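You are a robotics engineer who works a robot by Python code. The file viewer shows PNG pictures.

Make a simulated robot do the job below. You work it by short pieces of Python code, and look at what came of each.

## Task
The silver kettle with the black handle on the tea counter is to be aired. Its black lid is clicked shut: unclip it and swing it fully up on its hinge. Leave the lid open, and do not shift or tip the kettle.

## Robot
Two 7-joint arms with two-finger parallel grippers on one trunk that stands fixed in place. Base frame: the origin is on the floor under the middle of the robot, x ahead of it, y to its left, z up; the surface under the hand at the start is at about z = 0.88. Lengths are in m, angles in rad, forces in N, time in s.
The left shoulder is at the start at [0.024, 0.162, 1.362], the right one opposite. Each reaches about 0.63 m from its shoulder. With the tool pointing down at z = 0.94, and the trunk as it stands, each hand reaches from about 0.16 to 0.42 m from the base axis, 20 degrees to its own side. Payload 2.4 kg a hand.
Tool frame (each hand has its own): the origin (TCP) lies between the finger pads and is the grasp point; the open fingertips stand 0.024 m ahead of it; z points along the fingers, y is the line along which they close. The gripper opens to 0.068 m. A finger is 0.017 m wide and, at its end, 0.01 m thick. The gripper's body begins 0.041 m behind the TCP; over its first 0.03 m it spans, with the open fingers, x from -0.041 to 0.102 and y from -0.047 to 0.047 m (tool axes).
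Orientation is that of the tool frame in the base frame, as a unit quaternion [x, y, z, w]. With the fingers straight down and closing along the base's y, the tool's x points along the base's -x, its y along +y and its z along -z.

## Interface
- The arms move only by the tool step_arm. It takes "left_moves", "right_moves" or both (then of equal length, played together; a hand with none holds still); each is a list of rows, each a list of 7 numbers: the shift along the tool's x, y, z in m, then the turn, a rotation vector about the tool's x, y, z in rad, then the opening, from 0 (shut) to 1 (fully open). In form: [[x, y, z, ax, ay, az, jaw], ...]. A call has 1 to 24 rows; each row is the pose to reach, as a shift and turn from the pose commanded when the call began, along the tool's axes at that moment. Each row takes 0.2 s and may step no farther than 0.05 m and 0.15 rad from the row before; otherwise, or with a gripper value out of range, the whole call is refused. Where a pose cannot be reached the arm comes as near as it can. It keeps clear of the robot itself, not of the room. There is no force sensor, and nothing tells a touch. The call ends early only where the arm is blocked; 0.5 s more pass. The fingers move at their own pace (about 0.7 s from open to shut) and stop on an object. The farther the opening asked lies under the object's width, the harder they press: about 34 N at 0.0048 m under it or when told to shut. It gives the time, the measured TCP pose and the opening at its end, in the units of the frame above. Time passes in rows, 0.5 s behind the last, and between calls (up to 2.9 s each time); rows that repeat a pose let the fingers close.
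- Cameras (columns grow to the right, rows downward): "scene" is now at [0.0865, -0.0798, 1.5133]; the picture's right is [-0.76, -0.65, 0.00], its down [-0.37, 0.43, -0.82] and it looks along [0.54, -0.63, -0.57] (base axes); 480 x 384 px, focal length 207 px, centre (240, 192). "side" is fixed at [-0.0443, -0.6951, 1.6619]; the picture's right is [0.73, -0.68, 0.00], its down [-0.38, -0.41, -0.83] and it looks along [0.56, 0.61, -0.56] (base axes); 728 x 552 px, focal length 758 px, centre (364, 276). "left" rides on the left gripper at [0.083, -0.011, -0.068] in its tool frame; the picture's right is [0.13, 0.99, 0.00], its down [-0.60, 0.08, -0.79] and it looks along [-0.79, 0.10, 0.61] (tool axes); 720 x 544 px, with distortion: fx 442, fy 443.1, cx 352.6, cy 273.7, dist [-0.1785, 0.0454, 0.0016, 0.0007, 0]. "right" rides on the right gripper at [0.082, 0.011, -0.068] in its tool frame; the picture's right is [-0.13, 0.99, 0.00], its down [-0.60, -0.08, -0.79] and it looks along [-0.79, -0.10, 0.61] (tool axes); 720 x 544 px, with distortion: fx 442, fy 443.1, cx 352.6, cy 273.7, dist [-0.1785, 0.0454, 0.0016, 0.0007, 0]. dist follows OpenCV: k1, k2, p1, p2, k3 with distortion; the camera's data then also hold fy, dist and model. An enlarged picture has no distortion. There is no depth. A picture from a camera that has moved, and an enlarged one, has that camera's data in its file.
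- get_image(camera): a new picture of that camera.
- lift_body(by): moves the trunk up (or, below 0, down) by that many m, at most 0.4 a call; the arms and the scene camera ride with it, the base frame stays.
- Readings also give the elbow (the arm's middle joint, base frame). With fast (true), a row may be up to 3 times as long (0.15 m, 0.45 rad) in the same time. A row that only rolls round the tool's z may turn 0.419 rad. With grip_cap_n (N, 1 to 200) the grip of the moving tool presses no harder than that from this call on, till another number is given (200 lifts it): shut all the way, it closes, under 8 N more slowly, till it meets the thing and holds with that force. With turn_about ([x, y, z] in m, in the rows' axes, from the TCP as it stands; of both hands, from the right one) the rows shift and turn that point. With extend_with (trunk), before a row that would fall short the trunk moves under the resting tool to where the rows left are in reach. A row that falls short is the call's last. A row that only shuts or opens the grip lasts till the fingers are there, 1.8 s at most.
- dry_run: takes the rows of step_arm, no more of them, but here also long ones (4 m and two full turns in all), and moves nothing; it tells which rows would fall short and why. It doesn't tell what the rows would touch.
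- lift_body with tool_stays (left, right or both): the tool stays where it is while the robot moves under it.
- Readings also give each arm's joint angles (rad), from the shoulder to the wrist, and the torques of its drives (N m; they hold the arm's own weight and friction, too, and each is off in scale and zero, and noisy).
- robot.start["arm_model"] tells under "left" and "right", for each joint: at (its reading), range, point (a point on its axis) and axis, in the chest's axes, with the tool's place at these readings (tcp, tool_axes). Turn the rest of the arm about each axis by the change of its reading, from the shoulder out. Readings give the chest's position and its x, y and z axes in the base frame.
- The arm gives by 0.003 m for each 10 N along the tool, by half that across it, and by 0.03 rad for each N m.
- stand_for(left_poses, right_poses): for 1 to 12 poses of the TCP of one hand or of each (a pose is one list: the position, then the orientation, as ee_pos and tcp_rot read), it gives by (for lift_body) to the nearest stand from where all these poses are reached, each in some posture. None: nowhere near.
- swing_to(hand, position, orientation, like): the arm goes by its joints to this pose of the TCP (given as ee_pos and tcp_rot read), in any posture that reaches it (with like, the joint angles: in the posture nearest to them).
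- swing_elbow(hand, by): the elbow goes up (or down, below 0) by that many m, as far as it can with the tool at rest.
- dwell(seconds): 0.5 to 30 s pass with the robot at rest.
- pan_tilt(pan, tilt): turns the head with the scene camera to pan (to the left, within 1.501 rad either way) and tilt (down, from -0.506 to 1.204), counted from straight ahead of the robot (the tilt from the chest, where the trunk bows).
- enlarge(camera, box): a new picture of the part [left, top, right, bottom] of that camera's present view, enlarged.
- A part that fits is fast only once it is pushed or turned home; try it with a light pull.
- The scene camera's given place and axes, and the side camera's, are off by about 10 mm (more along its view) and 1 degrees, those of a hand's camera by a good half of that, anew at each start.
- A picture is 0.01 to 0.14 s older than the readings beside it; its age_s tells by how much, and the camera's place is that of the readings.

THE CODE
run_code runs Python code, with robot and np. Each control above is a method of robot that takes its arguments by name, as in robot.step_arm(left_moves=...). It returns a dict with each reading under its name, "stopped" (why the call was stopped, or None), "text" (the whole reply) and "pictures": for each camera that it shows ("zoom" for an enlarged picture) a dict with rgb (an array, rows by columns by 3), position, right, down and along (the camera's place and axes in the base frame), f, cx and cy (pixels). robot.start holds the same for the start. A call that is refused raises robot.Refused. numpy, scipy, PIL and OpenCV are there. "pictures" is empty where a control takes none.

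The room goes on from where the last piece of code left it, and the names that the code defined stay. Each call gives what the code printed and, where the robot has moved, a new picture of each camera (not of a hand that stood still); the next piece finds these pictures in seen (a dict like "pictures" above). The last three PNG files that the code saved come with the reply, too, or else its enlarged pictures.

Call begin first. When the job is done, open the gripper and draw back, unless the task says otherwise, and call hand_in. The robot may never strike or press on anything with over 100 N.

Request:
begin()

```text
The code runs in /workdir/runs/start0.
t: 0.0
left_ee_pos: [0.3288, -0.0179, 1.4117]
left_tcp_rot: [-0.001, 1.0, 0.001, -0.001]
left_gripper_width: 0.0679
left_joint angles: [2.056, 0.106, -1.302, 1.201, -1.215, 2.011, -1.902]
left_joint torques: [9.11, 1.55, 2.45, -0.68, 0.04, 0.04, 0.01]
left_elbow: [0.2339, 0.1612, 1.4779]
right_ee_pos: [0.2892, -0.2977, 1.3167]
right_tcp_rot: [0.0, 1.0, 0.0, 0.001]
right_gripper_width: 0.0682
right_joint angles: [-0.19, 2.08, 0.36, 1.871, 2.079, -1.532, 0.435]
right_joint torques: [4.84, 5.63, 2.86, -2.08, 0.02, -0.04, -0.04]
right_elbow: [0.075, -0.3665, 1.4777]
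trunk travel left (down, up): [-0.575, 0.274]
chest position: [0.0085, -0.0029, 1.3623]
chest axes: [[0.9998, 0.0004, -0.0184], [-0.0004, 1.0, 0.0021], [0.0184, -0.0021, 0.9998]]
head pan, tilt: [-0.862, 0.597]
at 0 s; pictures: scene, right, left, side
```

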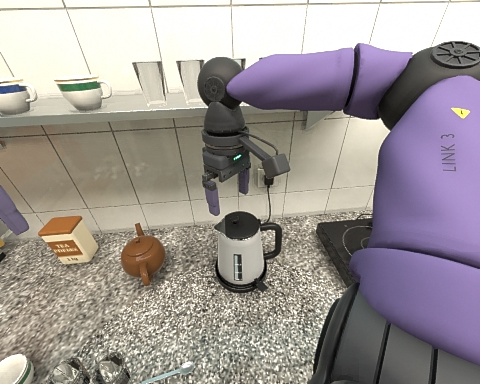

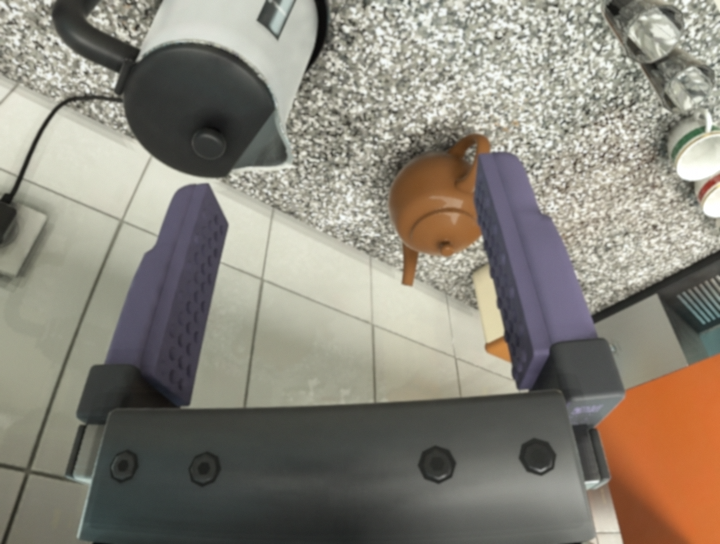

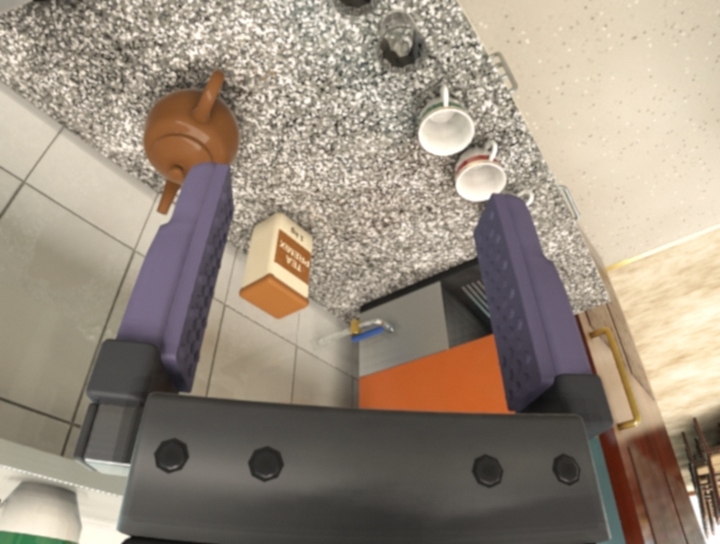

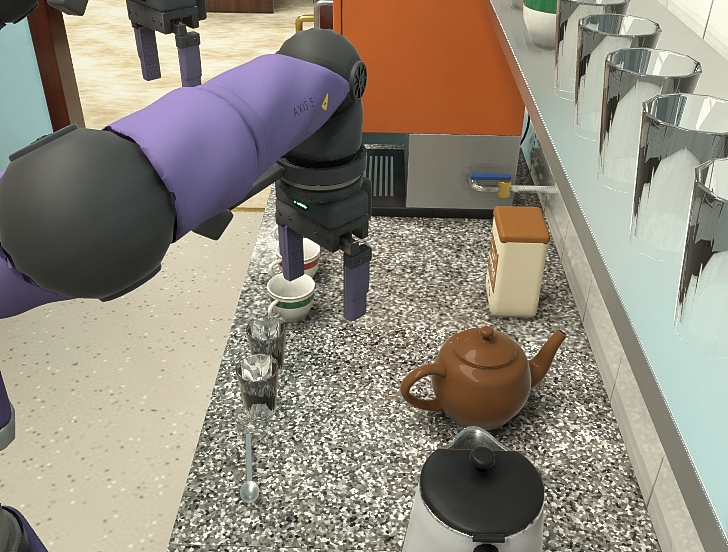

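```python
from PIL import Image
import json
print(robot.start.keys())
for k,v in robot.start['pictures'].items():
    print(k,{a:(b if a!='rgb' else b.shape) for a,b in v.items()})
print(robot.start['arm_model'])
r=robot.enlarge(camera='scene',box=[200,190,300,300]); Image.fromarray(r['pictures']['zoom']['rgb']).save('a.png')
r=robot.enlarge(camera='right',box=[40,0,340,220]); Image.fromarray(r['pictures']['zoom']['rgb']).save('b.png')
r=robot.enlarge(camera='side',box=[390,412,570,552]); Image.fromarray(r['pictures']['zoom']['rgb']).save('c.png')
```

```text
dict_keys(['stopped', 'text', 't', 'left_ee_pos', 'left_tcp_rot', 'left_gripper_width', 'left_joint angles', 'left_joint torques', 'left_elbow', 'right_ee_pos', 'right_tcp_rot', 'right_gripper_width', 'right_joint angles', 'right_joint torques', 'right_elbow', 'trunk travel left (down, up)', 'chest position', 'chest axes', 'head pan, tilt', 'pictures', 'arm_model'])
scene {'position': array([ 0.0865, -0.0798,  1.5133]), 'right': array([-0.7592, -0.6508,  0.0016]), 'down': array([-0.3688,  0.4282, -0.825 ]), 'along': array([ 0.5362, -0.627 , -0.5651]), 'f': 207.2, 'cx': 240.0, 'cy': 192.0, 'age_s': 0.069, 'rgb': (384, 480, 3)}
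right {'position': array([ 0.2069, -0.2863,  1.3818]), 'right': array([ 1.274e-01,  9.919e-01, -5.000e-04]), 'down': array([ 0.6047, -0.0773,  0.7928]), 'along': array([ 0.7863, -0.1014, -0.6096]), 'f': 442.0, 'cx': 352.6, 'cy': 273.7, 'fy': 443.1, 'dist': array([-0.1785,  0.0454,  0.0016,  0.0007,  0.    ]), 'model': 'radial', 'age_s': 0.088, 'rgb': (544, 720, 3)}
left {'position': array([ 0.2461, -0.0283,  1.4806]), 'right': array([-1.335e-01,  9.911e-01,  8.000e-04]), 'down': array([0.6038, 0.0807, 0.793 ]), 'along': array([ 0.7859,  0.1063, -0.6091]), 'f': 442.0, 'cx': 352.6, 'cy': 273.7, 'fy': 443.1, 'dist': array([-0.1785,  0.0454,  0.0016,  0.0007,  0.    ]), 'model': 'radial', 'age_s': 0.096, 'rgb': (544, 720, 3)}
side {'position': array([-0.0443, -0.6951,  1.6619]), 'right': array([ 0.7339, -0.6792,  0.    ]), 'down': array([-0.3797, -0.4102, -0.8292]), 'along': array([ 0.5632,  0.6086, -0.5589]), 'f': 758.3, 'cx': 364.0, 'cy': 276.0, 'age_s': 0.076, 'rgb': (552, 728, 3)}
{'left': {'at': [2.05547, 0.10716, -1.30254, 1.20061, -1.21475, 2.00992, -1.90206], 'range': [[-1.15192, 2.96706], [-0.40143, 2.56563], [-2.56563, 2.56563], [0.03491, 2.51327], [-2.86234, 2.86234], [-2.00713, 2.00713], [-3.00197, 3.00197]], 'point': [[0.0147, 0.1039, 0.0001], [0.0147, 0.1651, -0.0001], [0.0777, 0.1728, 0.0334], [0.2238, 0.1658, 0.119], [0.2658, 0.1171, 0.1583], [0.3089, -0.0111, 0.2235], [0.31, -0.0113, 0.1685]], 'axis': [[0.0, -1.0, 0.0021], [-0.4693, 0.0018, 0.883], [-0.878, -0.1078, -0.4664], [0.4775, -0.2653, -0.8376], [-0.2865, 0.8542, -0.4339], [0.945, 0.3266, 0.0191], [-0.0212, 0.003, 0.9998]], 'slides': [False, False, False, False, False, False, False], 'tcp': [0.3124, -0.0116, 0.0575], 'tool_axes': [[-0.9998, -0.0014, -0.0212], [-0.0014, 1.0, -0.003], [0.0212, -0.003,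 -0.9998]]}, 'right': {'at': [-0.19076, 2.07991, 0.35901, 1.87047, 2.07851, -1.53222, 0.43476], 'range': [[-1.15192, 2.96706], [-0.40143, 2.56563], [-2.56563, 2.56563], [0.03491, 2.51327], [-2.86234, 2.86234], [-2.00713, 2.00713], [-3.00197, 3.00197]], 'point': [[0.0147, -0.0983, 0.0005], [0.0147, -0.1594, 0.0006], [0.0212, -0.222, 0.0351], [0.0619, -0.3636, 0.1189], [0.1358, -0.3543, 0.1305], [0.272, -0.291, 0.1274], [0.2731, -0.2912, 0.0724]], 'axis': [[0.0, -1.0, 0.0021], [-0.9826, 0.0004, 0.1858], [0.0905, -0.8722, 0.4807], [-0.1933, 0.4581, 0.8676], [0.9067, 0.4213, -0.0205], [0.4216, -0.9067, 0.0124], [0.0216, -0.0036, -0.9998]], 'slides': [False, False, False, False, False, False, False], 'tcp': [0.2756, -0.2916, -0.0385], 'tool_axes': [[-0.9998, -0.0007, -0.0216], [-0.0006, 1.0, -0.0036], [0.0216, -0.0036, -0.9998]]}}
at 0 s; pictures: a.png, b.png, c.png
```

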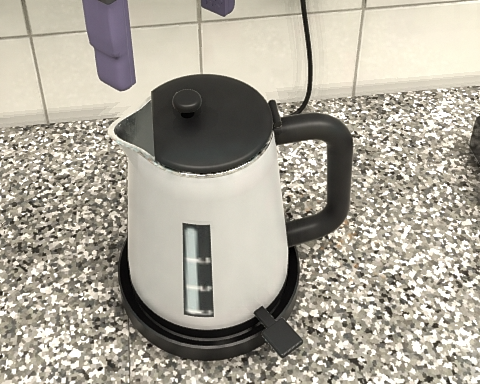

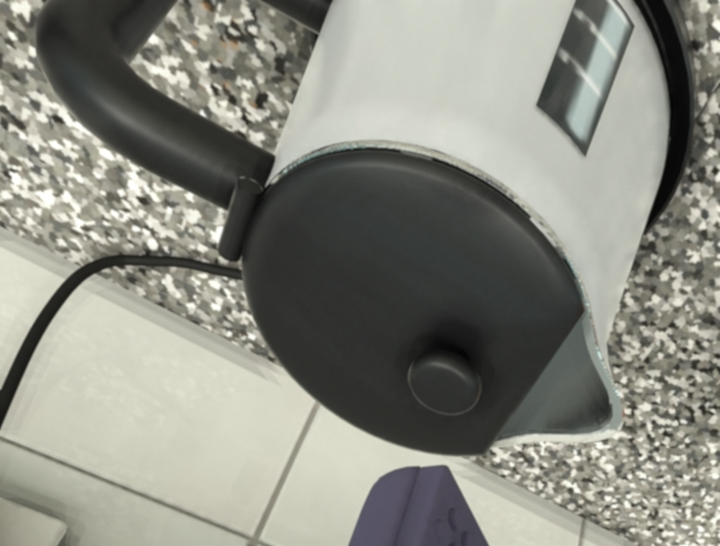

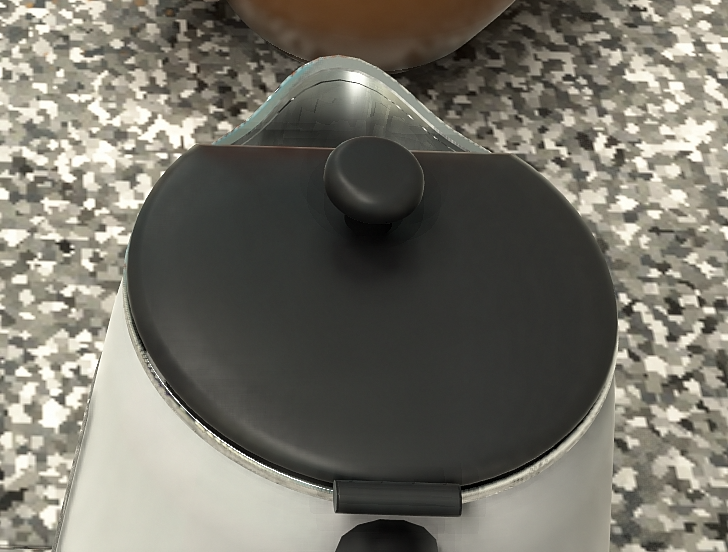

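```python
import cv2
from scipy.spatial.transform import Rotation as Rot
def ray(c,u,v):
    if 'dist' in c and c['dist'] is not None:
        K=np.array([[c['f'],0,c['cx']],[0,c.get('fy',c['f']),c['cy']],[0,0,1]])
        x,y=cv2.undistortPoints(np.array([[[u,v]]],float),K,np.array(c['dist']))[0,0]
    else:
        x=(u-c['cx'])/c['f'];y=(v-c['cy'])/c.get('fy',c['f'])
    d=np.array(c['right'])*x+np.array(c['down'])*y+np.array(c['along'])
    return np.array(c['position']),d/np.linalg.norm(d)
def tri(rays):
    A=np.zeros((3,3));b=np.zeros(3)
    for o,d in rays:
        M=np.eye(3)-np.outer(d,d);A+=M;b+=M@o
    p=np.linalg.solve(A,b)
    return p,[round(float(np.linalg.norm(np.cross(p-o,d))),4) for o,d in rays]
def atz(c,u,v,z):
    o,d=ray(c,u,v);return o+d*(z-o[2])/d[2]
def proj(c,p):
    q=np.array(p)-c['position'];X=np.array([q@c['right'],q@c['down'],q@c['along']])
    if 'dist' in c and c['dist'] is not None:
        K=np.array([[c['f'],0,c['cx']],[0,c.get('fy',c['f']),c['cy']],[0,0,1]])
        return cv2.projectPoints(X[None],np.zeros(3),np.zeros(3),K,np.array(c['dist']))[0].ravel()
    return np.array([c['cx']+c['f']*X[0]/X[2],c['cy']+c['f']*X[1]/X[2]])
def zoom(cam,box,name=None):
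    z=robot.enlarge(camera=cam,box=box)['pictures']['zoom']
    if name: Image.fromarray(z['rgb']).save(name)
    return z
np.set_printoptions(precision=4,suppress=True)
za=zoom('scene',[200,190,300,300]);zb=zoom('right',[40,0,340,220]);zc=zoom('side',[390,412,570,552])
print({a:b for a,b in zb.items() if a!='rgb'})
print('knob',tri([ray(za,186,98),ray(zb,445,383),ray(zc,374,172)]))
print('spout',tri([ray(za,110,130),ray(zb,620,428),ray(zc,335,58)]))
print('hinge near robot',tri([ray(za,277,128),ray(zb,248,181),ray(zc,335,497)]))
print('hinge far',tri([ray(za,272,103),ray(zb,230,256),ray(zc,461,500)]))
print('corner near',tri([ray(za,155,163),ray(zb,583,312),ray(zc,195,146)]))
print('corner far',tri([ray(za,152,92),ray(zb,487,453),ray(zc,514,154)]))
```

```text
{'position': array([ 0.2069, -0.2863,  1.3818]), 'right': array([ 0.1274,  0.9919, -0.0005]), 'down': array([ 0.6047, -0.0773,  0.7928]), 'along': array([ 0.7863, -0.1014, -0.6096]), 'f': 889.5, 'cx': 745.2, 'cy': 653.4, 'age_s': 0.088}
knob (array([ 0.3783, -0.4066,  1.1237]), [0.0059, 0.0051, 0.0031])
spout (array([ 0.4228, -0.3597,  1.0962]), [0.0039, 0.0045, 0.0032])
hinge near robot (array([ 0.3168, -0.4493,  1.0991]), [0.0064, 0.0055, 0.0031])
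hinge far (array([ 0.3371, -0.469 ,  1.1   ]), [0.0057, 0.0044, 0.0038])
corner near (array([ 0.3702, -0.3582,  1.0984]), [0.0046, 0.0062, 0.0028])
corner far (array([ 0.4265, -0.4141,  1.0997]), [0.0047, 0.0051, 0.0024])
at 0 s; pictures: 005_zoom.png, 006_zoom.png, 007_zoom.png
```

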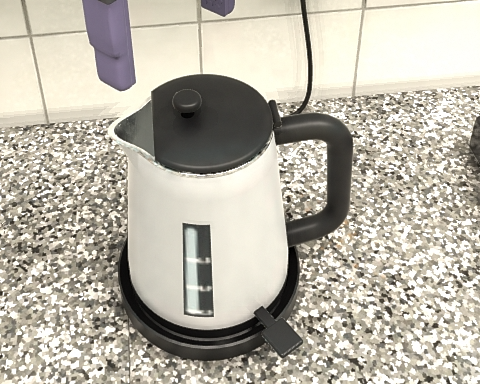

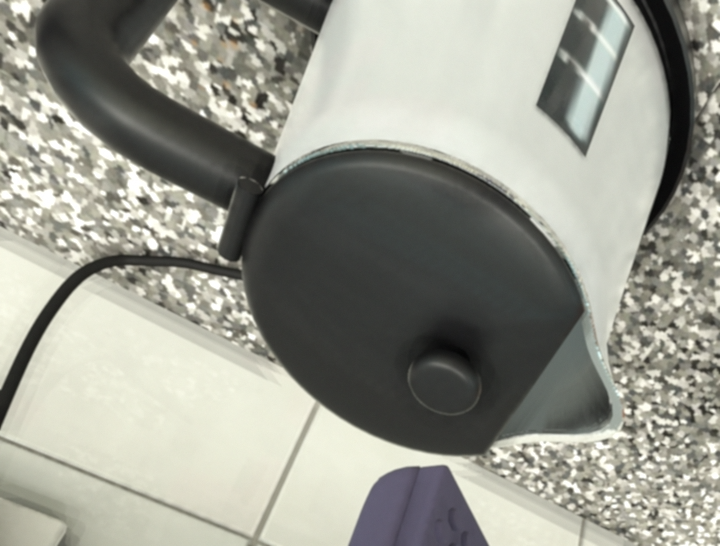

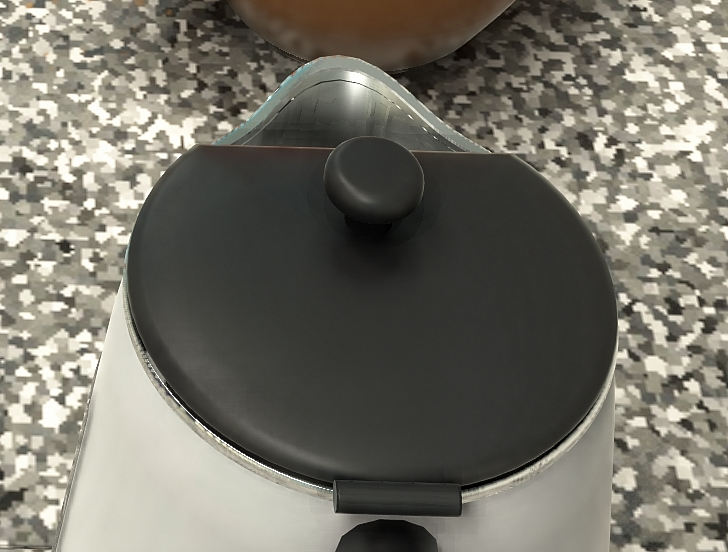

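```python
zs=zoom('scene',[0,40,400,160],'a.png')
zd=zoom('side',[440,0,728,552],'b.png')
print(zs['rgb'].shape,zd['rgb'].shape)
```

```text
(384, 480, 3) (552, 728, 3)
at 0 s; pictures: a.png, b.png
```

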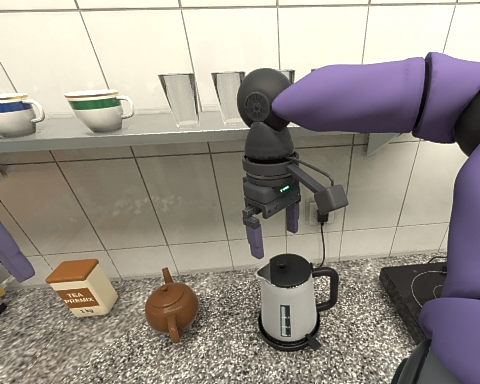

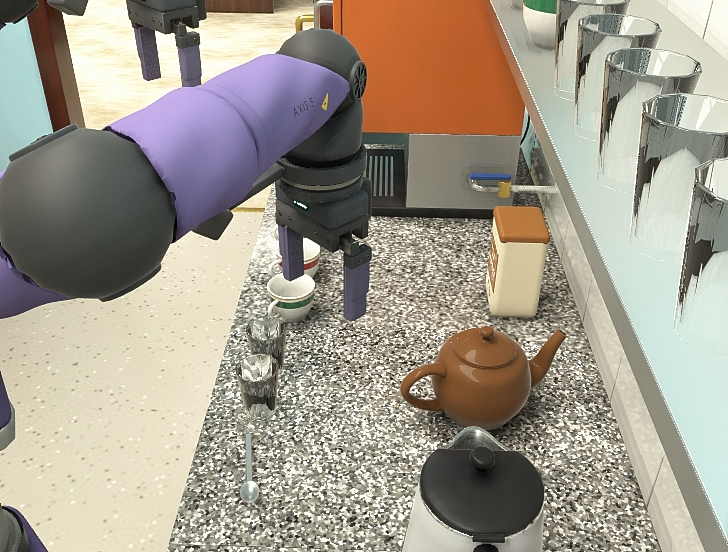

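```python
def plane(c,p,q):
    o,d1=ray(c,*p);_,d2=ray(c,*q);n=np.cross(d1,d2);return o,n/np.linalg.norm(n)
o1,n1=plane(zs,(0,143),(235,129))
for p in [(497,13),(600,243),(728,527)]:
    o,d=ray(zd,*p); t=((o1-o)@n1)/(d@n1); P=o+t*d; print(P, 'n-coord',P@np.array([.7071,-.7071,0]))
print('knob n', np.array([0.3783,-0.4066,0])@np.array([.7071,-.7071,0]))
# wall foot
print(atz(zd,655,540,0.88),atz(zd,565,280,0.88))
print(atz(zs,200,272,0.88),atz(zs,400,254,0.88))
```

```text
[ 0.7723 -0.0687  1.3929] n-coord 0.5946993557131318
[ 0.3296 -0.5031  1.42  ] n-coord 0.588759338729435
[ 0.1761 -0.6541  1.4294] n-coord 0.5870370255241429
knob n 0.55500279
[ 0.6131 -0.5059  0.88  ] [ 1.0048 -0.1032  0.88  ]
[ 0.7553 -0.3724  0.88  ] [ 0.2435 -0.9464  0.88  ]
at 0 s; pictures: none, as the robot has not moved
```

```python
from scipy.optimize import least_squares
AM=robot.start['arm_model']['right']
st=robot.start
def chestT(s):
    return np.array(s['chest position']),np.array(s['chest axes']).T
def fk(q,s=None,full=False):
    cp,cR=chestT(s or st)
    R=np.eye(3);t=np.zeros(3);pts=[]
    for i in range(7):
        p=np.array(AM['point'][i]);ax=np.array(AM['axis'][i]);ax=ax/np.linalg.norm(ax)
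        pts.append(cp+cR@(R@p+t))
        Ri=Rot.from_rotvec(ax*(q[i]-AM['at'][i])).as_matrix()
        t=R@(p-Ri@p)+t;R=R@Ri
    P=cp+cR@(R@np.array(AM['tcp'])+t);RR=cR@R@np.array(AM['tool_axes']).T
    return (P,RR,pts) if full else (P,RR)
print(fk(st['right_joint angles']))
lo=np.array(AM['range'])[:,0];hi=np.array(AM['range'])[:,1]
def ik(P,R,q0,s=None,w=0.003):
    def f(q):
        p,r=fk(q,s);return np.r_[p-P,0.2*Rot.from_matrix(r@R.T).as_rotvec(),w*(q-q0)]
    r=least_squares(f,np.clip(q0,lo+.051,hi-.051),bounds=(lo+.05,hi-.05))
    return r.x,np.linalg.norm(r.fun[:3]),np.linalg.norm(r.fun[3:6])/0.2
A=np.array([.7071,.7071,0]);N=np.array([.7071,-.7071,0]);Z=np.array([0,0,1.])
H=np.array([.327,-.459,1.1]);K=np.array([.378,-.4066,1.118])
def rot(ax,deg): return Rot.from_rotvec(np.array(ax)/np.linalg.norm(ax)*np.radians(deg)).as_matrix()
print(rot(N,90)@A)
def frame(x,z):
    x=np.array(x,float);z=np.array(z,float);return np.c_[x,np.cross(z,x),z]
q0=np.array(st['right_joint angles'])
for name,R0,frac in [('A',rot(N,-15)@frame(A,-Z),0.8),('B',rot(N,-25)@frame(-A,-Z),0.6),('C',rot(A,30)@frame(-N,-Z),1)]:
    print(name,R0[:,2]);q=q0.copy()
    for th in [0,20,40,60,80,100]:
        R=rot(N,th*frac)@R0;k=H+rot(N,th)@(K-H);P=k-0.013*R[:,2]
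        q,e1,e2=ik(P,R,q);pts=fk(q,full=True)[2]
        print(th,q.round(2),round(e1,4),round(e2,3),'elbow',pts[3].round(3),'wrist n,z',(pts[5]@N).round(3),pts[5][2].round(3))
```

```text
(array([ 0.2835, -0.294 ,  1.3185]), array([[-1.    , -0.0018,  0.0046],
       [-0.0017,  1.    , -0.001 ],
       [-0.0046, -0.001 , -1.    ]]))
[0. 0. 1.]
A [-0.183  -0.183  -0.9659]
0 [-1.1   2.52  0.05  1.11  2.47 -0.96  2.22] 0.0194 0.07 elbow [ 0.21  -0.301  1.424] wrist n,z 0.53 1.303
20 [-1.09  2.33  0.18  0.98  2.57 -1.03  1.99] 0.0 0.0 elbow [ 0.185 -0.332  1.415] wrist n,z 0.555 1.321
40 [-0.93  2.09  0.23  1.05  2.61 -1.02  1.81] 0.0 0.0 elbow [ 0.138 -0.368  1.414] wrist n,z 0.555 1.332
60 [-0.9   1.87  0.33  0.97  2.72 -1.12  1.58] 0.0 0.0 elbow [ 0.1   -0.388  1.39 ] wrist n,z 0.555 1.322
80 [-1.1   1.68  0.64  0.88  2.81 -1.24  1.4 ] 0.0073 0.032 elbow [ 0.07  -0.398  1.362] wrist n,z 0.544 1.298
100 [ 0.67  1.17 -0.14  0.26  2.03 -1.73  1.28] 0.0091 0.037 elbow [ 0.103 -0.381  1.301] wrist n,z 0.541 1.249
B [-0.2988 -0.2988 -0.9063]
0 [-1.1   2.52  0.13  1.16  2.23 -1.05 -0.75] 0.0298 0.111 elbow [ 0.211 -0.3    1.425] wrist n,z 0.52 1.301
20 [-1.1   2.52  0.02  1.    2.56 -1.05 -1.03] 0.0071 0.027 elbow [ 0.209 -0.302  1.424] wrist n,z 0.545 1.32
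40 [-0.99  2.34  0.06  1.02  2.6  -1.05 -1.18] 0.0 0.0 elbow [ 0.179 -0.333  1.431] wrist n,z 0.555 1.34
60 [-0.83  2.14  0.06  1.06  2.61 -1.05 -1.33] 0.0 0.0 elbow [ 0.138 -0.363  1.429] wrist n,z 0.555 1.348
80 [-0.75  1.94  0.1   0.99  2.66 -1.12 -1.51] 0.0 0.0 elbow [ 0.104 -0.384  1.409] wrist n,z 0.555 1.34
100 [-0.95  1.81  0.31  0.79  2.81 -1.26 -1.74] 0.0002 0.001 elbow [ 0.09  -0.393  1.378] wrist n,z 0.555 1.315
C [-0.3536  0.3536 -0.866 ]
0 [-1.1   2.36  0.09  0.96  2.81 -1.26  0.3 ] 0.0594 0.242 elbow [ 0.188 -0.33   1.414] wrist n,z 0.557 1.315
20 [-1.1   2.16  0.29  0.89  2.81 -1.36  0.12] 0.05 0.21 elbow [ 0.158 -0.358  1.4  ] wrist n,z 0.567 1.322
40 [-1.1   1.95  0.48  0.87  2.81 -1.44 -0.05] 0.0515 0.223 elbow [ 0.123 -0.38   1.385] wrist n,z 0.566 1.319
60 [-1.1   1.74  0.65  0.91  2.81 -1.51 -0.19] 0.063 0.29 elbow [ 0.083 -0.395  1.368] wrist n,z 0.552 1.309
80 [ 0.89  1.15 -1.    0.26  2.73 -1.96 -0.39] 0.0633 0.238 elbow [ 0.123 -0.372  1.298] wrist n,z 0.554 1.237
100 [ 0.47  1.13 -0.45  0.37  2.81 -1.96 -0.43] 0.0817 0.341 elbow [ 0.094 -0.374  1.273] wrist n,z 0.529 1.194
at 0 s; pictures: none, as the robot has not moved
```

```python
rng=np.random.default_rng(0)
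def margin(q): return np.min(np.minimum(q-lo,hi-q))
def sim(R0,frac,q,s=None,ths=(0,20,40,60,80,100)):
    out=[]
    for th in ths:
        R=rot(N,th*frac)@R0;k=H+rot(N,th)@(K-H);P=k-0.013*R[:,2]
        q,e1,e2=ik(P,R,q,s);out.append((q,e1,e2))
    return out
import time
t0=time.time()
for name,R0,frac in [('A',rot(N,-10)@frame(A,-Z),0.7),('B',rot(N,-20)@frame(-A,-Z),0.6),('C',rot(A,-30)@frame(-N,-Z),1),('A15',rot(N,-15)@rot(A,-15)@frame(A,-Z),0.8)]:
    print(name,R0[:,2])
    res=[]
    for i in range(8):
        o=sim(R0,frac,rng.uniform(lo,hi))
        if max(x[1] for x in o)<0.002: res.append((min(margin(x[0]) for x in o),max(np.abs(o[j+1][0]-o[j][0]).max() for j in range(5)),o))
    res.sort(key=lambda r:-r[0])
    for m,dq,o in res[:4]:
        print('  ',round(m,2),round(dq,2),o[0][0].round(2),o[-1][0].round(2),fk(o[0][0],full=True)[2][3].round(2))
print(time.time()-t0)
```

```text
A [-0.1228 -0.1228 -0.9848]
B [-0.2418 -0.2418 -0.9397]
   0.07 0.26 [ 1.08  0.62 -0.44  0.65  0.37 -1.84 -1.1 ] [ 0.63  1.02  0.5   0.71  1.07 -1.87 -1.58] [ 0.21 -0.29  1.29]
   0.05 0.25 [ 1.06  0.61 -0.39  0.68 -2.81  1.85  2.04] [ 0.64  1.    0.54  0.71 -2.13  1.88  1.56] [ 0.21 -0.29  1.28]
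   0.05 0.29 [ 1.12  0.29  0.64  0.66 -0.8  -1.76 -1.46] [ 1.32  0.75  1.58  0.71 -0.74 -1.96 -2.14] [ 0.23 -0.24  1.28]
C [ 0.3536 -0.3536 -0.866 ]
   0.31 0.39 [ 0.37  0.56  0.23  1.63  0.2  -1.64  0.51] [ 0.39  0.55  1.45  0.89  1.41 -1.7   0.02] [ 0.12 -0.29  1.18]
   0.17 0.39 [ 0.46  0.33  0.44  1.63 -0.05 -1.66  0.25] [ 0.54  0.55  1.66  0.89  1.11 -1.84 -0.03] [ 0.14 -0.25  1.17]
A15 [ 0.0062 -0.3598 -0.933 ]
   0.46 0.76 [ 1.49  1.05 -1.76  1.25 -1.9   1.38 -0.54] [ 1.41  1.58 -2.1   0.92  0.23  1.13 -2.12] [ 0.16 -0.36  1.34]
   0.24 0.38 [ 0.77  0.84 -0.46  1.25 -2.58  1.77 -0.85] [ 0.21  0.86  0.93  0.92 -1.68  1.66 -1.54] [ 0.16 -0.33  1.26]
   0.05 0.63 [-1.1   2.45  0.18  1.25 -1.15  0.84 -0.57] [ 0.15  1.58 -0.87  0.92  0.26  1.14 -2.13] [ 0.2  -0.31  1.42]
   0.05 0.4 [-1.1   2.42  0.23  1.26  1.93 -0.86  2.6 ] [-0.2   1.12  0.53  0.92  2.19 -1.31  1.51] [ 0.2  -0.32  1.42]
12.272319555282593
at 0 s; pictures: none, as the robot has not moved
```

```python
R0=rot(N,-5)@rot(A,-8)@frame(A,-Z)
qs=np.array([1.49,1.05,-1.76,1.25,1.24,-1.38,2.6])
for o in sim(R0,0.65,qs): print(o[0].round(2),round(o[1],4),round(o[2],3),fk(o[0],full=True)[2][3].round(3))
Pl=np.array([0.30,-0.33,1.24])
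ql,e1,e2=ik(Pl,R0,qs);print(ql,e1,e2)
for t in np.linspace(0,1,11):
    P,R,pts=fk(q0+(ql-q0)*t,full=True)
    cam=P+R@np.array([.1,.011,-.068])
    print(round(t,1),'tcp',P.round(3),'n',(P@N).round(3),'wrist n,z',(pts[5]@N).round(3),pts[5][2].round(3),'cam',(cam@N).round(3),cam[2].round(3),'elb',pts[3].round(3))
```

```text
[ 1.46  1.09 -1.68  1.15  1.44 -1.32  2.44] 0.0 0.0 [ 0.155 -0.363  1.343]
[ 1.47  1.27 -1.61  1.25  1.59 -1.22  2.35] 0.0 0.0 [ 0.118 -0.383  1.35 ]
[ 1.45  1.43 -1.57  1.28  1.82 -1.12  2.16] 0.0 0.0 [ 0.083 -0.395  1.354]
[ 1.41  1.54 -1.58  1.22  2.16 -1.04  1.88] 0.0 0.0 [ 0.056 -0.401  1.356]
[ 1.34  1.58 -1.66  1.05  2.62 -1.07  1.51] 0.0001 0.0 [ 0.046 -0.402  1.354]
[ 2.18  1.69 -2.52  0.99  2.81 -1.14  1.33] 0.0128 0.054 [ 0.024 -0.402  1.337]
[ 1.7383  1.3849 -1.5723  1.9142  1.4887 -1.7488  2.8604] 5.6672576225568056e-05 0.0001322845241755382
0.0 tcp [ 0.284 -0.294  1.318] n 0.408 wrist n,z 0.408 1.484 cam 0.33 1.386 elb [ 0.073 -0.367  1.479]
0.1 tcp [ 0.27  -0.325  1.315] n 0.421 wrist n,z 0.417 1.48 cam 0.325 1.38 elb [ 0.05  -0.377  1.468]
0.2 tcp [ 0.258 -0.348  1.305] n 0.428 wrist n,z 0.424 1.47 cam 0.326 1.37 elb [ 0.034 -0.386  1.451]
0.3 tcp [ 0.249 -0.362  1.29 ] n 0.432 wrist n,z 0.43 1.456 cam 0.334 1.358 elb [ 0.023 -0.393  1.432]
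0.4 tcp [ 0.245 -0.367  1.274] n 0.433 wrist n,z 0.434 1.44 cam 0.346 1.345 elb [ 0.02  -0.398  1.413]
0.5 tcp [ 0.247 -0.367  1.258] n 0.434 wrist n,z 0.437 1.424 cam 0.361 1.332 elb [ 0.023 -0.401  1.394]
0.6 tcp [ 0.253 -0.361  1.245] n 0.434 wrist n,z 0.438 1.41 cam 0.377 1.319 elb [ 0.031 -0.402  1.379]
0.7 tcp [ 0.263 -0.352  1.235] n 0.435 wrist n,z 0.438 1.401 cam 0.394 1.308 elb [ 0.044 -0.402  1.368]
0.8 tcp [ 0.275 -0.343  1.231] n 0.436 wrist n,z 0.435 1.397 cam 0.411 1.3 elb [ 0.06  -0.4    1.364]
0.9 tcp [ 0.287 -0.335  1.233] n 0.44 wrist n,z 0.43 1.398 cam 0.428 1.297 elb [ 0.077 -0.397  1.365]
1.0 tcp [ 0.3  -0.33  1.24] n 0.446 wrist n,z 0.423 1.404 cam 0.447 1.3 elb [ 0.093 -0.393  1.373]
at 0 s; pictures: none, as the robot has not moved
```

```python
def quat(R): return Rot.from_matrix(R).as_quat().tolist()
ql,e1,e2=ik(Pl,R0,np.array([1.2,1.1,-1.1,1.9,1.0,-1.8,2.7]));print(ql,e1,e2)
S=robot.swing_to(hand='right',position=Pl.tolist(),orientation=quat(R0),like=ql.tolist())
print(S['text'])
```

```text
[ 1.2274  1.3537 -0.9887  1.9145  1.4136 -1.8613  2.8468] 2.1573233962262983e-05 8.510629243503305e-05
t: 3.1
left_ee_pos: [0.3288, -0.0178, 1.4118]
left_tcp_rot: [-0.001, 1.0, 0.001, -0.001]
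left_gripper_width: 0.0679
left_joint angles: [2.04, 0.112, -1.297, 1.218, -1.223, 2.009, -1.892]
left_joint torques: [9.25, 1.4, 2.83, -0.56, 0.06, 0.06, 0.05]
left_elbow: [0.2372, 0.1635, 1.4777]
right_ee_pos: [0.3002, -0.3288, 1.2399]
right_tcp_rot: [0.92, 0.384, -0.013, 0.08]
right_gripper_width: 0.0682
right_joint angles: [1.101, 1.353, -0.853, 1.951, 1.4, -1.883, 2.864]
right_joint torques: [5.2, 3.51, 3.33, -0.18, -0.08, 0.01, -0.05]
right_elbow: [0.0945, -0.3921, 1.3479]
trunk travel left (down, up): [-0.575, 0.274]
chest position: [0.009, -0.002, 1.3649]
chest axes: [[0.9998, 0.0001, -0.018], [0.0, 1.0, 0.0022], [0.018, -0.0022, 0.9998]]
head pan, tilt: [-0.862, 0.597]
at 3 s; pictures: scene, right, side
```

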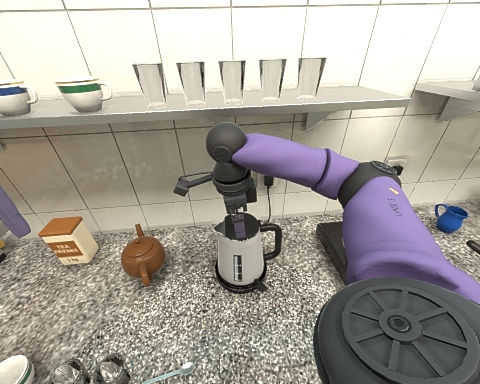

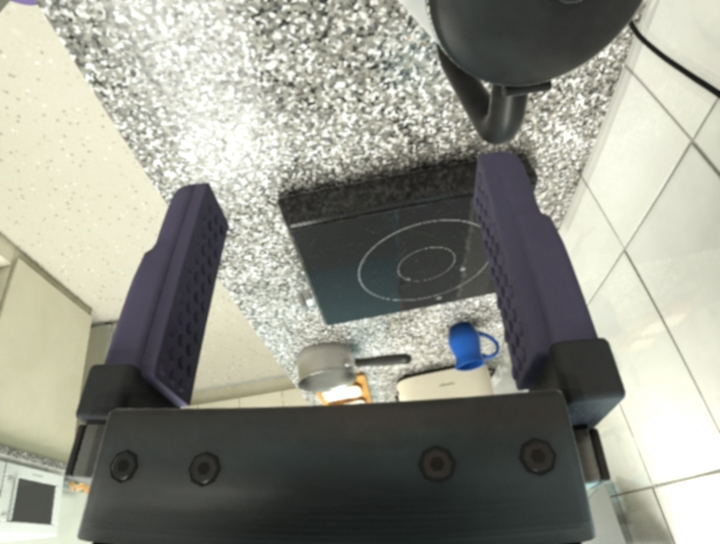

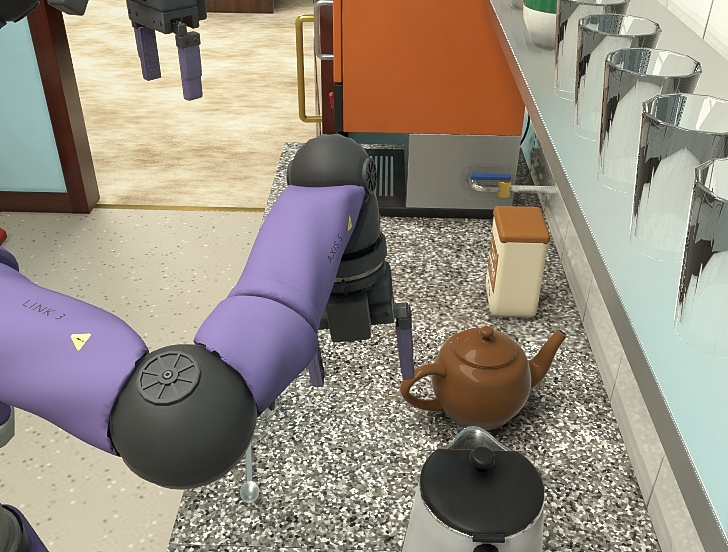

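```python
cmdP=Pl.copy();cmdR=R0.copy();jaw=1.0
def meas(S): return np.array(S['right_ee_pos']),Rot.from_quat(S['right_tcp_rot']).as_matrix()
def rows_for(poses):
    return [list(map(float,np.r_[cmdR.T@(P-cmdP),Rot.from_matrix(cmdR.T@R).as_rotvec(),j])) for P,R,j in poses]
def play(poses,**kw):
    global cmdP,cmdR,jaw,S
    S=robot.step_arm(right_moves=rows_for(poses),**kw)
    cmdP,cmdR,jaw=np.array(poses[-1][0]),np.array(poses[-1][1]),poses[-1][2]
    p,r=meas(S)
    print('stop',S['stopped'],'p',p,'err',(p-cmdP).round(4),Rot.from_matrix(r@cmdR.T).as_rotvec().round(3),'w',S['right_gripper_width'],'q',S['right_joint angles'],'tau',S['right_joint torques'])
    if S['stopped'] or np.linalg.norm(p-cmdP)>0.006: print(S['text'])
    return S
def line(P,R=None,j=None,step=0.015,astep=0.06):
    R=cmdR if R is None else R;j=jaw if j is None else j;P=np.array(P,float)
    rv=Rot.from_matrix(R@cmdR.T).as_rotvec()
    n=int(max(1,np.ceil(np.linalg.norm(P-cmdP)/step),np.ceil(np.linalg.norm(rv)/astep)))
    return [(cmdP+(P-cmdP)*i/n,Rot.from_rotvec(rv*i/n).as_matrix()@cmdR,j) for i in range(1,n+1)]
def goto(P,R=None,j=None,step=0.015,astep=0.06,**kw): return play(line(P,R,j,step,astep),**kw)
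def anz(a,n,z): return a*A+n*N+z*Z
def toanz(p): return np.array([p@A,p@N,p[2]])
views=[]
def snap():
    c=robot.get_image(camera='right')['pictures']['right'];views.append((c,meas(S)));return c
goto(anz(0.02,0.51,1.185))
c=snap()
```

```text
stop None p [ 0.3746 -0.3465  1.1843] err [-0.0002 -0.     -0.0007] [0.001 0.002 0.002] w 0.0682 q [1.127, 1.086, -0.979, 1.494, 1.18, -1.742, 2.649] tau [7.2, 3.34, 3.17, 0.6, -0.13, 0.04, 0.01]
at 5 s; pictures: scene, right, side
```

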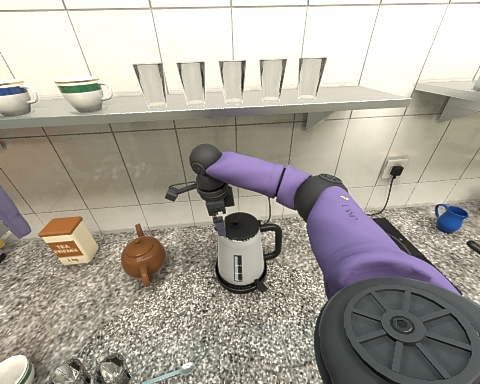

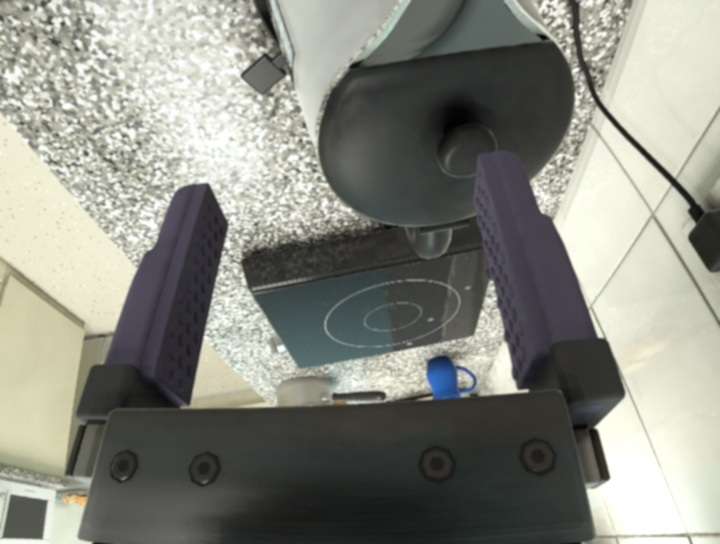

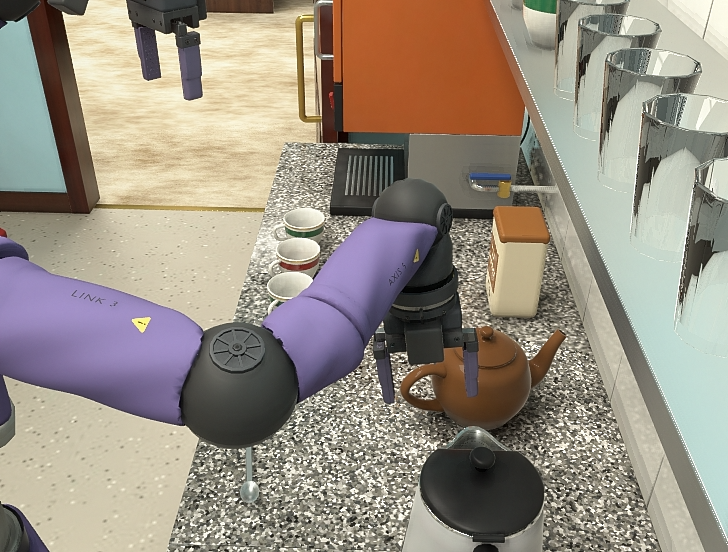

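```python
ref_side=zoom('side',[390,412,570,552])
def snapz(name,pt=None,half=150):
    c=snap();u,v=proj(c,anz(-0.035,0.555,1.105) if pt is None else pt)
    l=int(np.clip(u-half*1.32,0,720-half*2.64));t=int(np.clip(v-half,0,544-2*half))
    z=zoom('right',[l,t,int(l+half*2.64),t+2*half],name);return z
goto(anz(0.03,0.525,1.175)); z1=snapz('a.png')
goto(anz(0.0,0.555,1.17)); z2=snapz('b.png')
goto(anz(0.05,0.53,1.15),rot(N,5)@R0); z3=snapz('c.png')
```

```text
stop None p [ 0.3925 -0.3512  1.1744] err [ 0.0001 -0.0012 -0.0006] [ 0.002  0.002 -0.001] w 0.0682 q [1.145, 1.011, -0.993, 1.358, 1.134, -1.71, 2.587] tau [7.74, 3.21, 3.04, 0.65, -0.12, 0.07, 0.0]
stop None p [ 0.3928 -0.3928  1.169 ] err [ 0.0004 -0.0004 -0.001 ] [ 0.002 -0.    -0.001] w 0.0682 q [1.15, 1.028, -0.981, 1.189, 1.122, -1.651, 2.414] tau [7.67, 3.29, 3.08, 0.74, -0.04, 0.03, 0.02]
stop None p [ 0.4091 -0.3384  1.1507] err [-0.001   0.001   0.0007] [-0.004  0.002 -0.002] w 0.0682 q [1.136, 0.974, -1.037, 1.292, 1.166, -1.569, 2.594] tau [8.0, 3.04, 3.2, 0.61, -0.02, 0.1, -0.02]
at 9 s; pictures: scene, right, side, a.png, b.png, c.png
```

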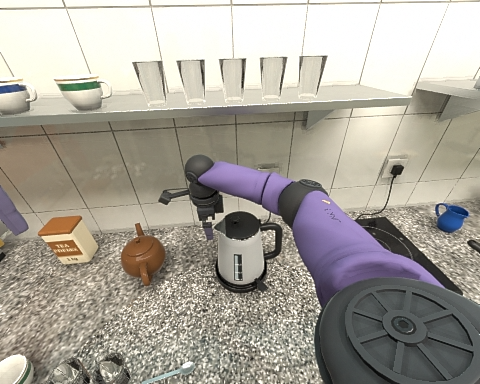

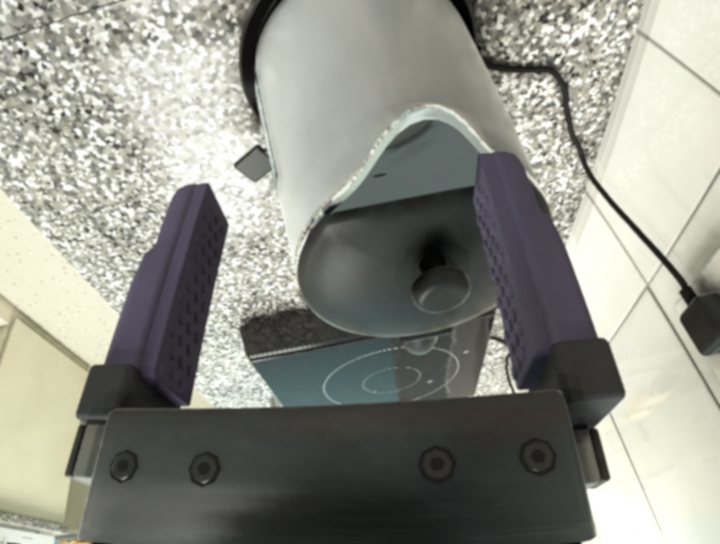

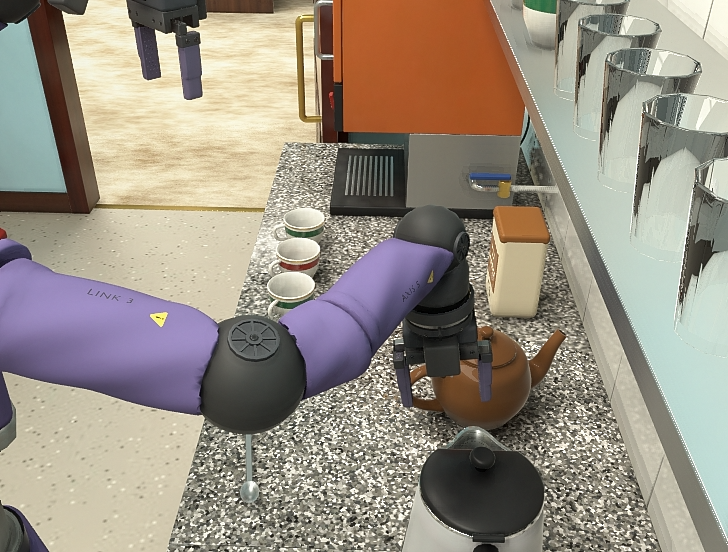

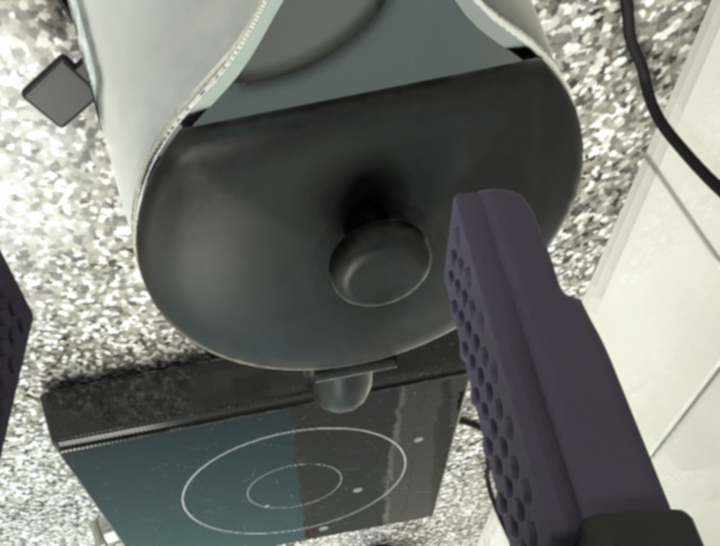

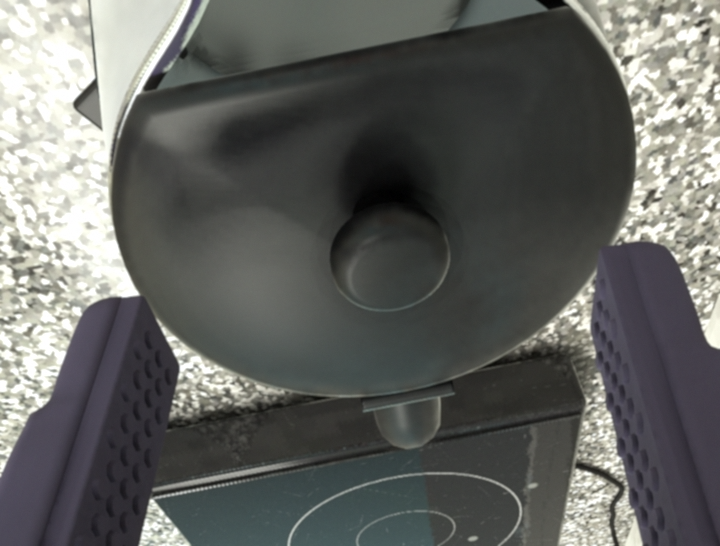

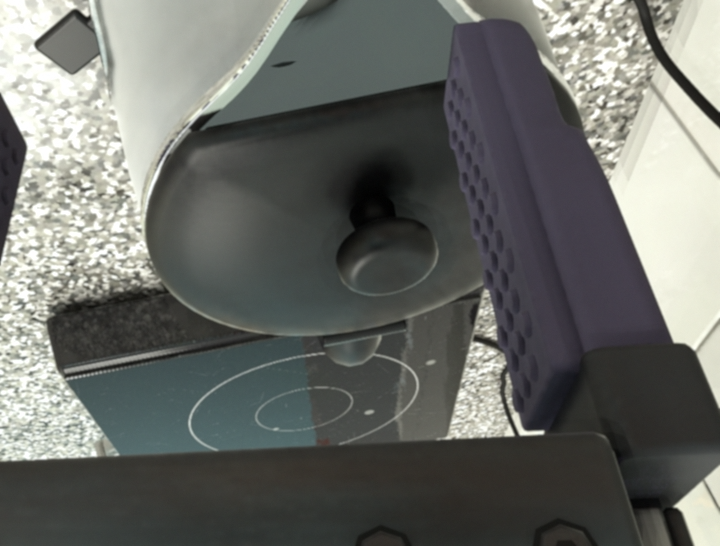

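```python
obs={'knob':[(z1,380.5,262),(z2,390.5,256),(z3,387,256),(views[0][0],467,150),(zb,445,381)],
'h1':[(z1,315,378),(z2,363,405),(z3,323,346),(zb,248,181)],
'h2':[(z1,396,361),(z2,453,388),(z3,406,327),(zb,230,256)],
'c1':[(z1,181,127),(z2,142,94),(z3,190,130),(zb,583,312)],
'c2':[(z1,540,58),(z2,570,6),(zb,487,453)]}
for k,o in obs.items():
    p,e=tri([ray(*x) for x in o]);p2,e2=tri([ray(*x) for x in o[:-1]]);print(k,toanz(p),e,'|',toanz(p2),e2)
c=views[-1][0];P,R=views[-1][1]
for sy in (-1,1):
    for sx in (1,-1): print(sy,sx,proj(c,P+R@np.array([sx*.0085,sy*.0341,.024])))
print('cam in tool',R.T@(c['position']-P),R.T@c['right'],R.T@c['down'],R.T@c['along'])
f1=zoom('right',[150,160,282,260],'a.png');f2=zoom('right',[440,130,572,230],'b.png')
f3=zoom('scene',[190,190,290,270],'c.png')
```

```text
knob [-0.0216  0.564   1.1104] [0.0012, 0.0025, 0.0014, 0.0019, 0.0032] | [-0.0125  0.5614  1.1179] [0.0008, 0.0006, 0.0008, 0.0004]
h1 [-0.0991  0.5484  1.0905] [0.0016, 0.0019, 0.0016, 0.0019] | [-0.0852  0.5474  1.099 ] [0.0011, 0.0004, 0.0008]
h2 [-0.0976  0.5778  1.0909] [0.0016, 0.0018, 0.0012, 0.002] | [-0.0859  0.5753  1.0979] [0.0011, 0.0007, 0.001]
c1 [0.0104 0.5219 1.0876] [0.0028, 0.0026, 0.0005, 0.0057] | [0.014  0.521  1.0903] [0.0011, 0.0009, 0.0011]
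c2 [0.0092 0.6073 1.0846] [0.0012, 0.0023, 0.0034] | [0.013  0.6039 1.0886] [0.0004, 0.0004]
-1 1 [222.1226 196.1924]
-1 -1 [241.3744 237.454 ]
1 1 [474.8534 170.5073]
1 -1 [470.3201 216.5626]
cam in tool [ 0.0842  0.0117 -0.0657] [-0.1282  0.9918 -0.0024] [-0.6068 -0.0802 -0.7908] [-0.7845 -0.0999  0.612 ]
at 9 s; pictures: a.png, b.png, c.png
```

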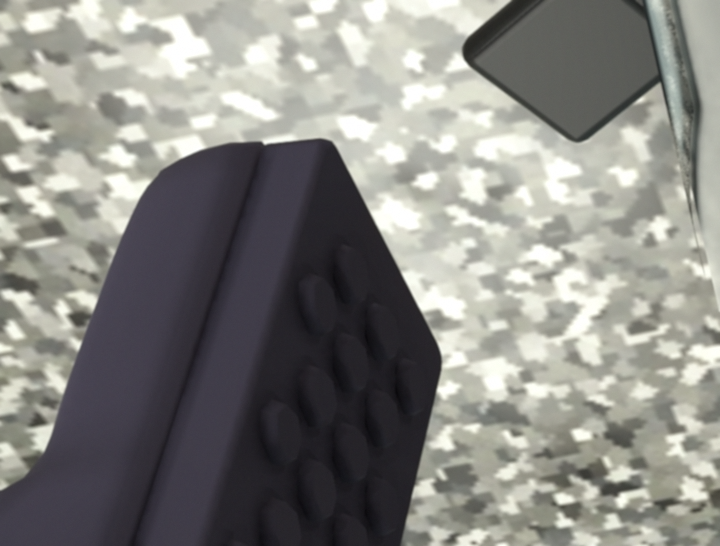

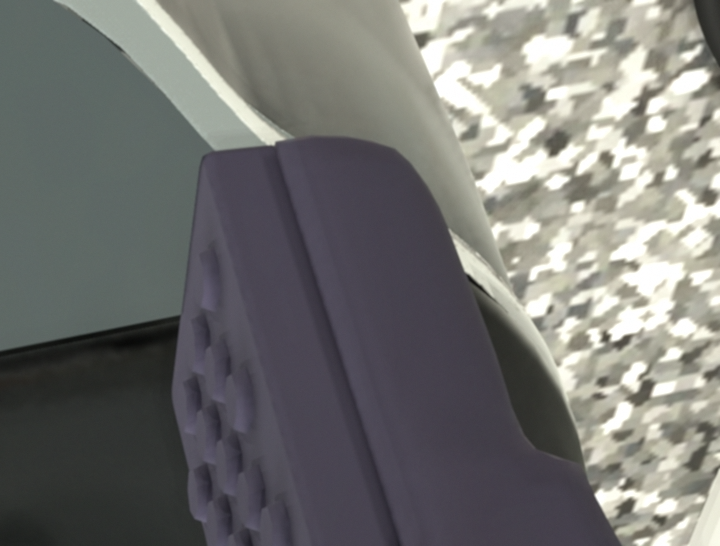

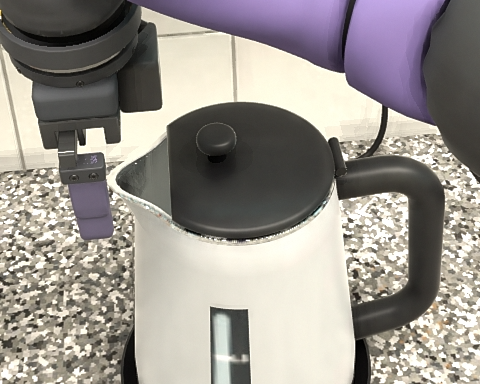

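```python
g=robot.get_image(camera='right');print(g['text'][:600]); c=g['pictures']['right']
if 'right_ee_pos' in g:
    P,R=meas(g);print(R.T@(c['position']-P))
for c,(P,R) in views: print(R.T@(c['position']-P), R.T@c['along'])
s1=zoom('side',[380,320,520,426],'a.png')
s2=zoom('scene',[185,195,265,259],'b.png')
```

```text
taken
[ 0.0844  0.0102 -0.0672] [-0.7867 -0.1031  0.6087]
[ 0.0848  0.0083 -0.0669] [-0.7861 -0.1008  0.6098]
[ 0.0824  0.0096 -0.0663] [-0.7889 -0.1005  0.6063]
[ 0.0842  0.0117 -0.0657] [-0.7845 -0.0999  0.612 ]
at 9 s; pictures: a.png, b.png
```

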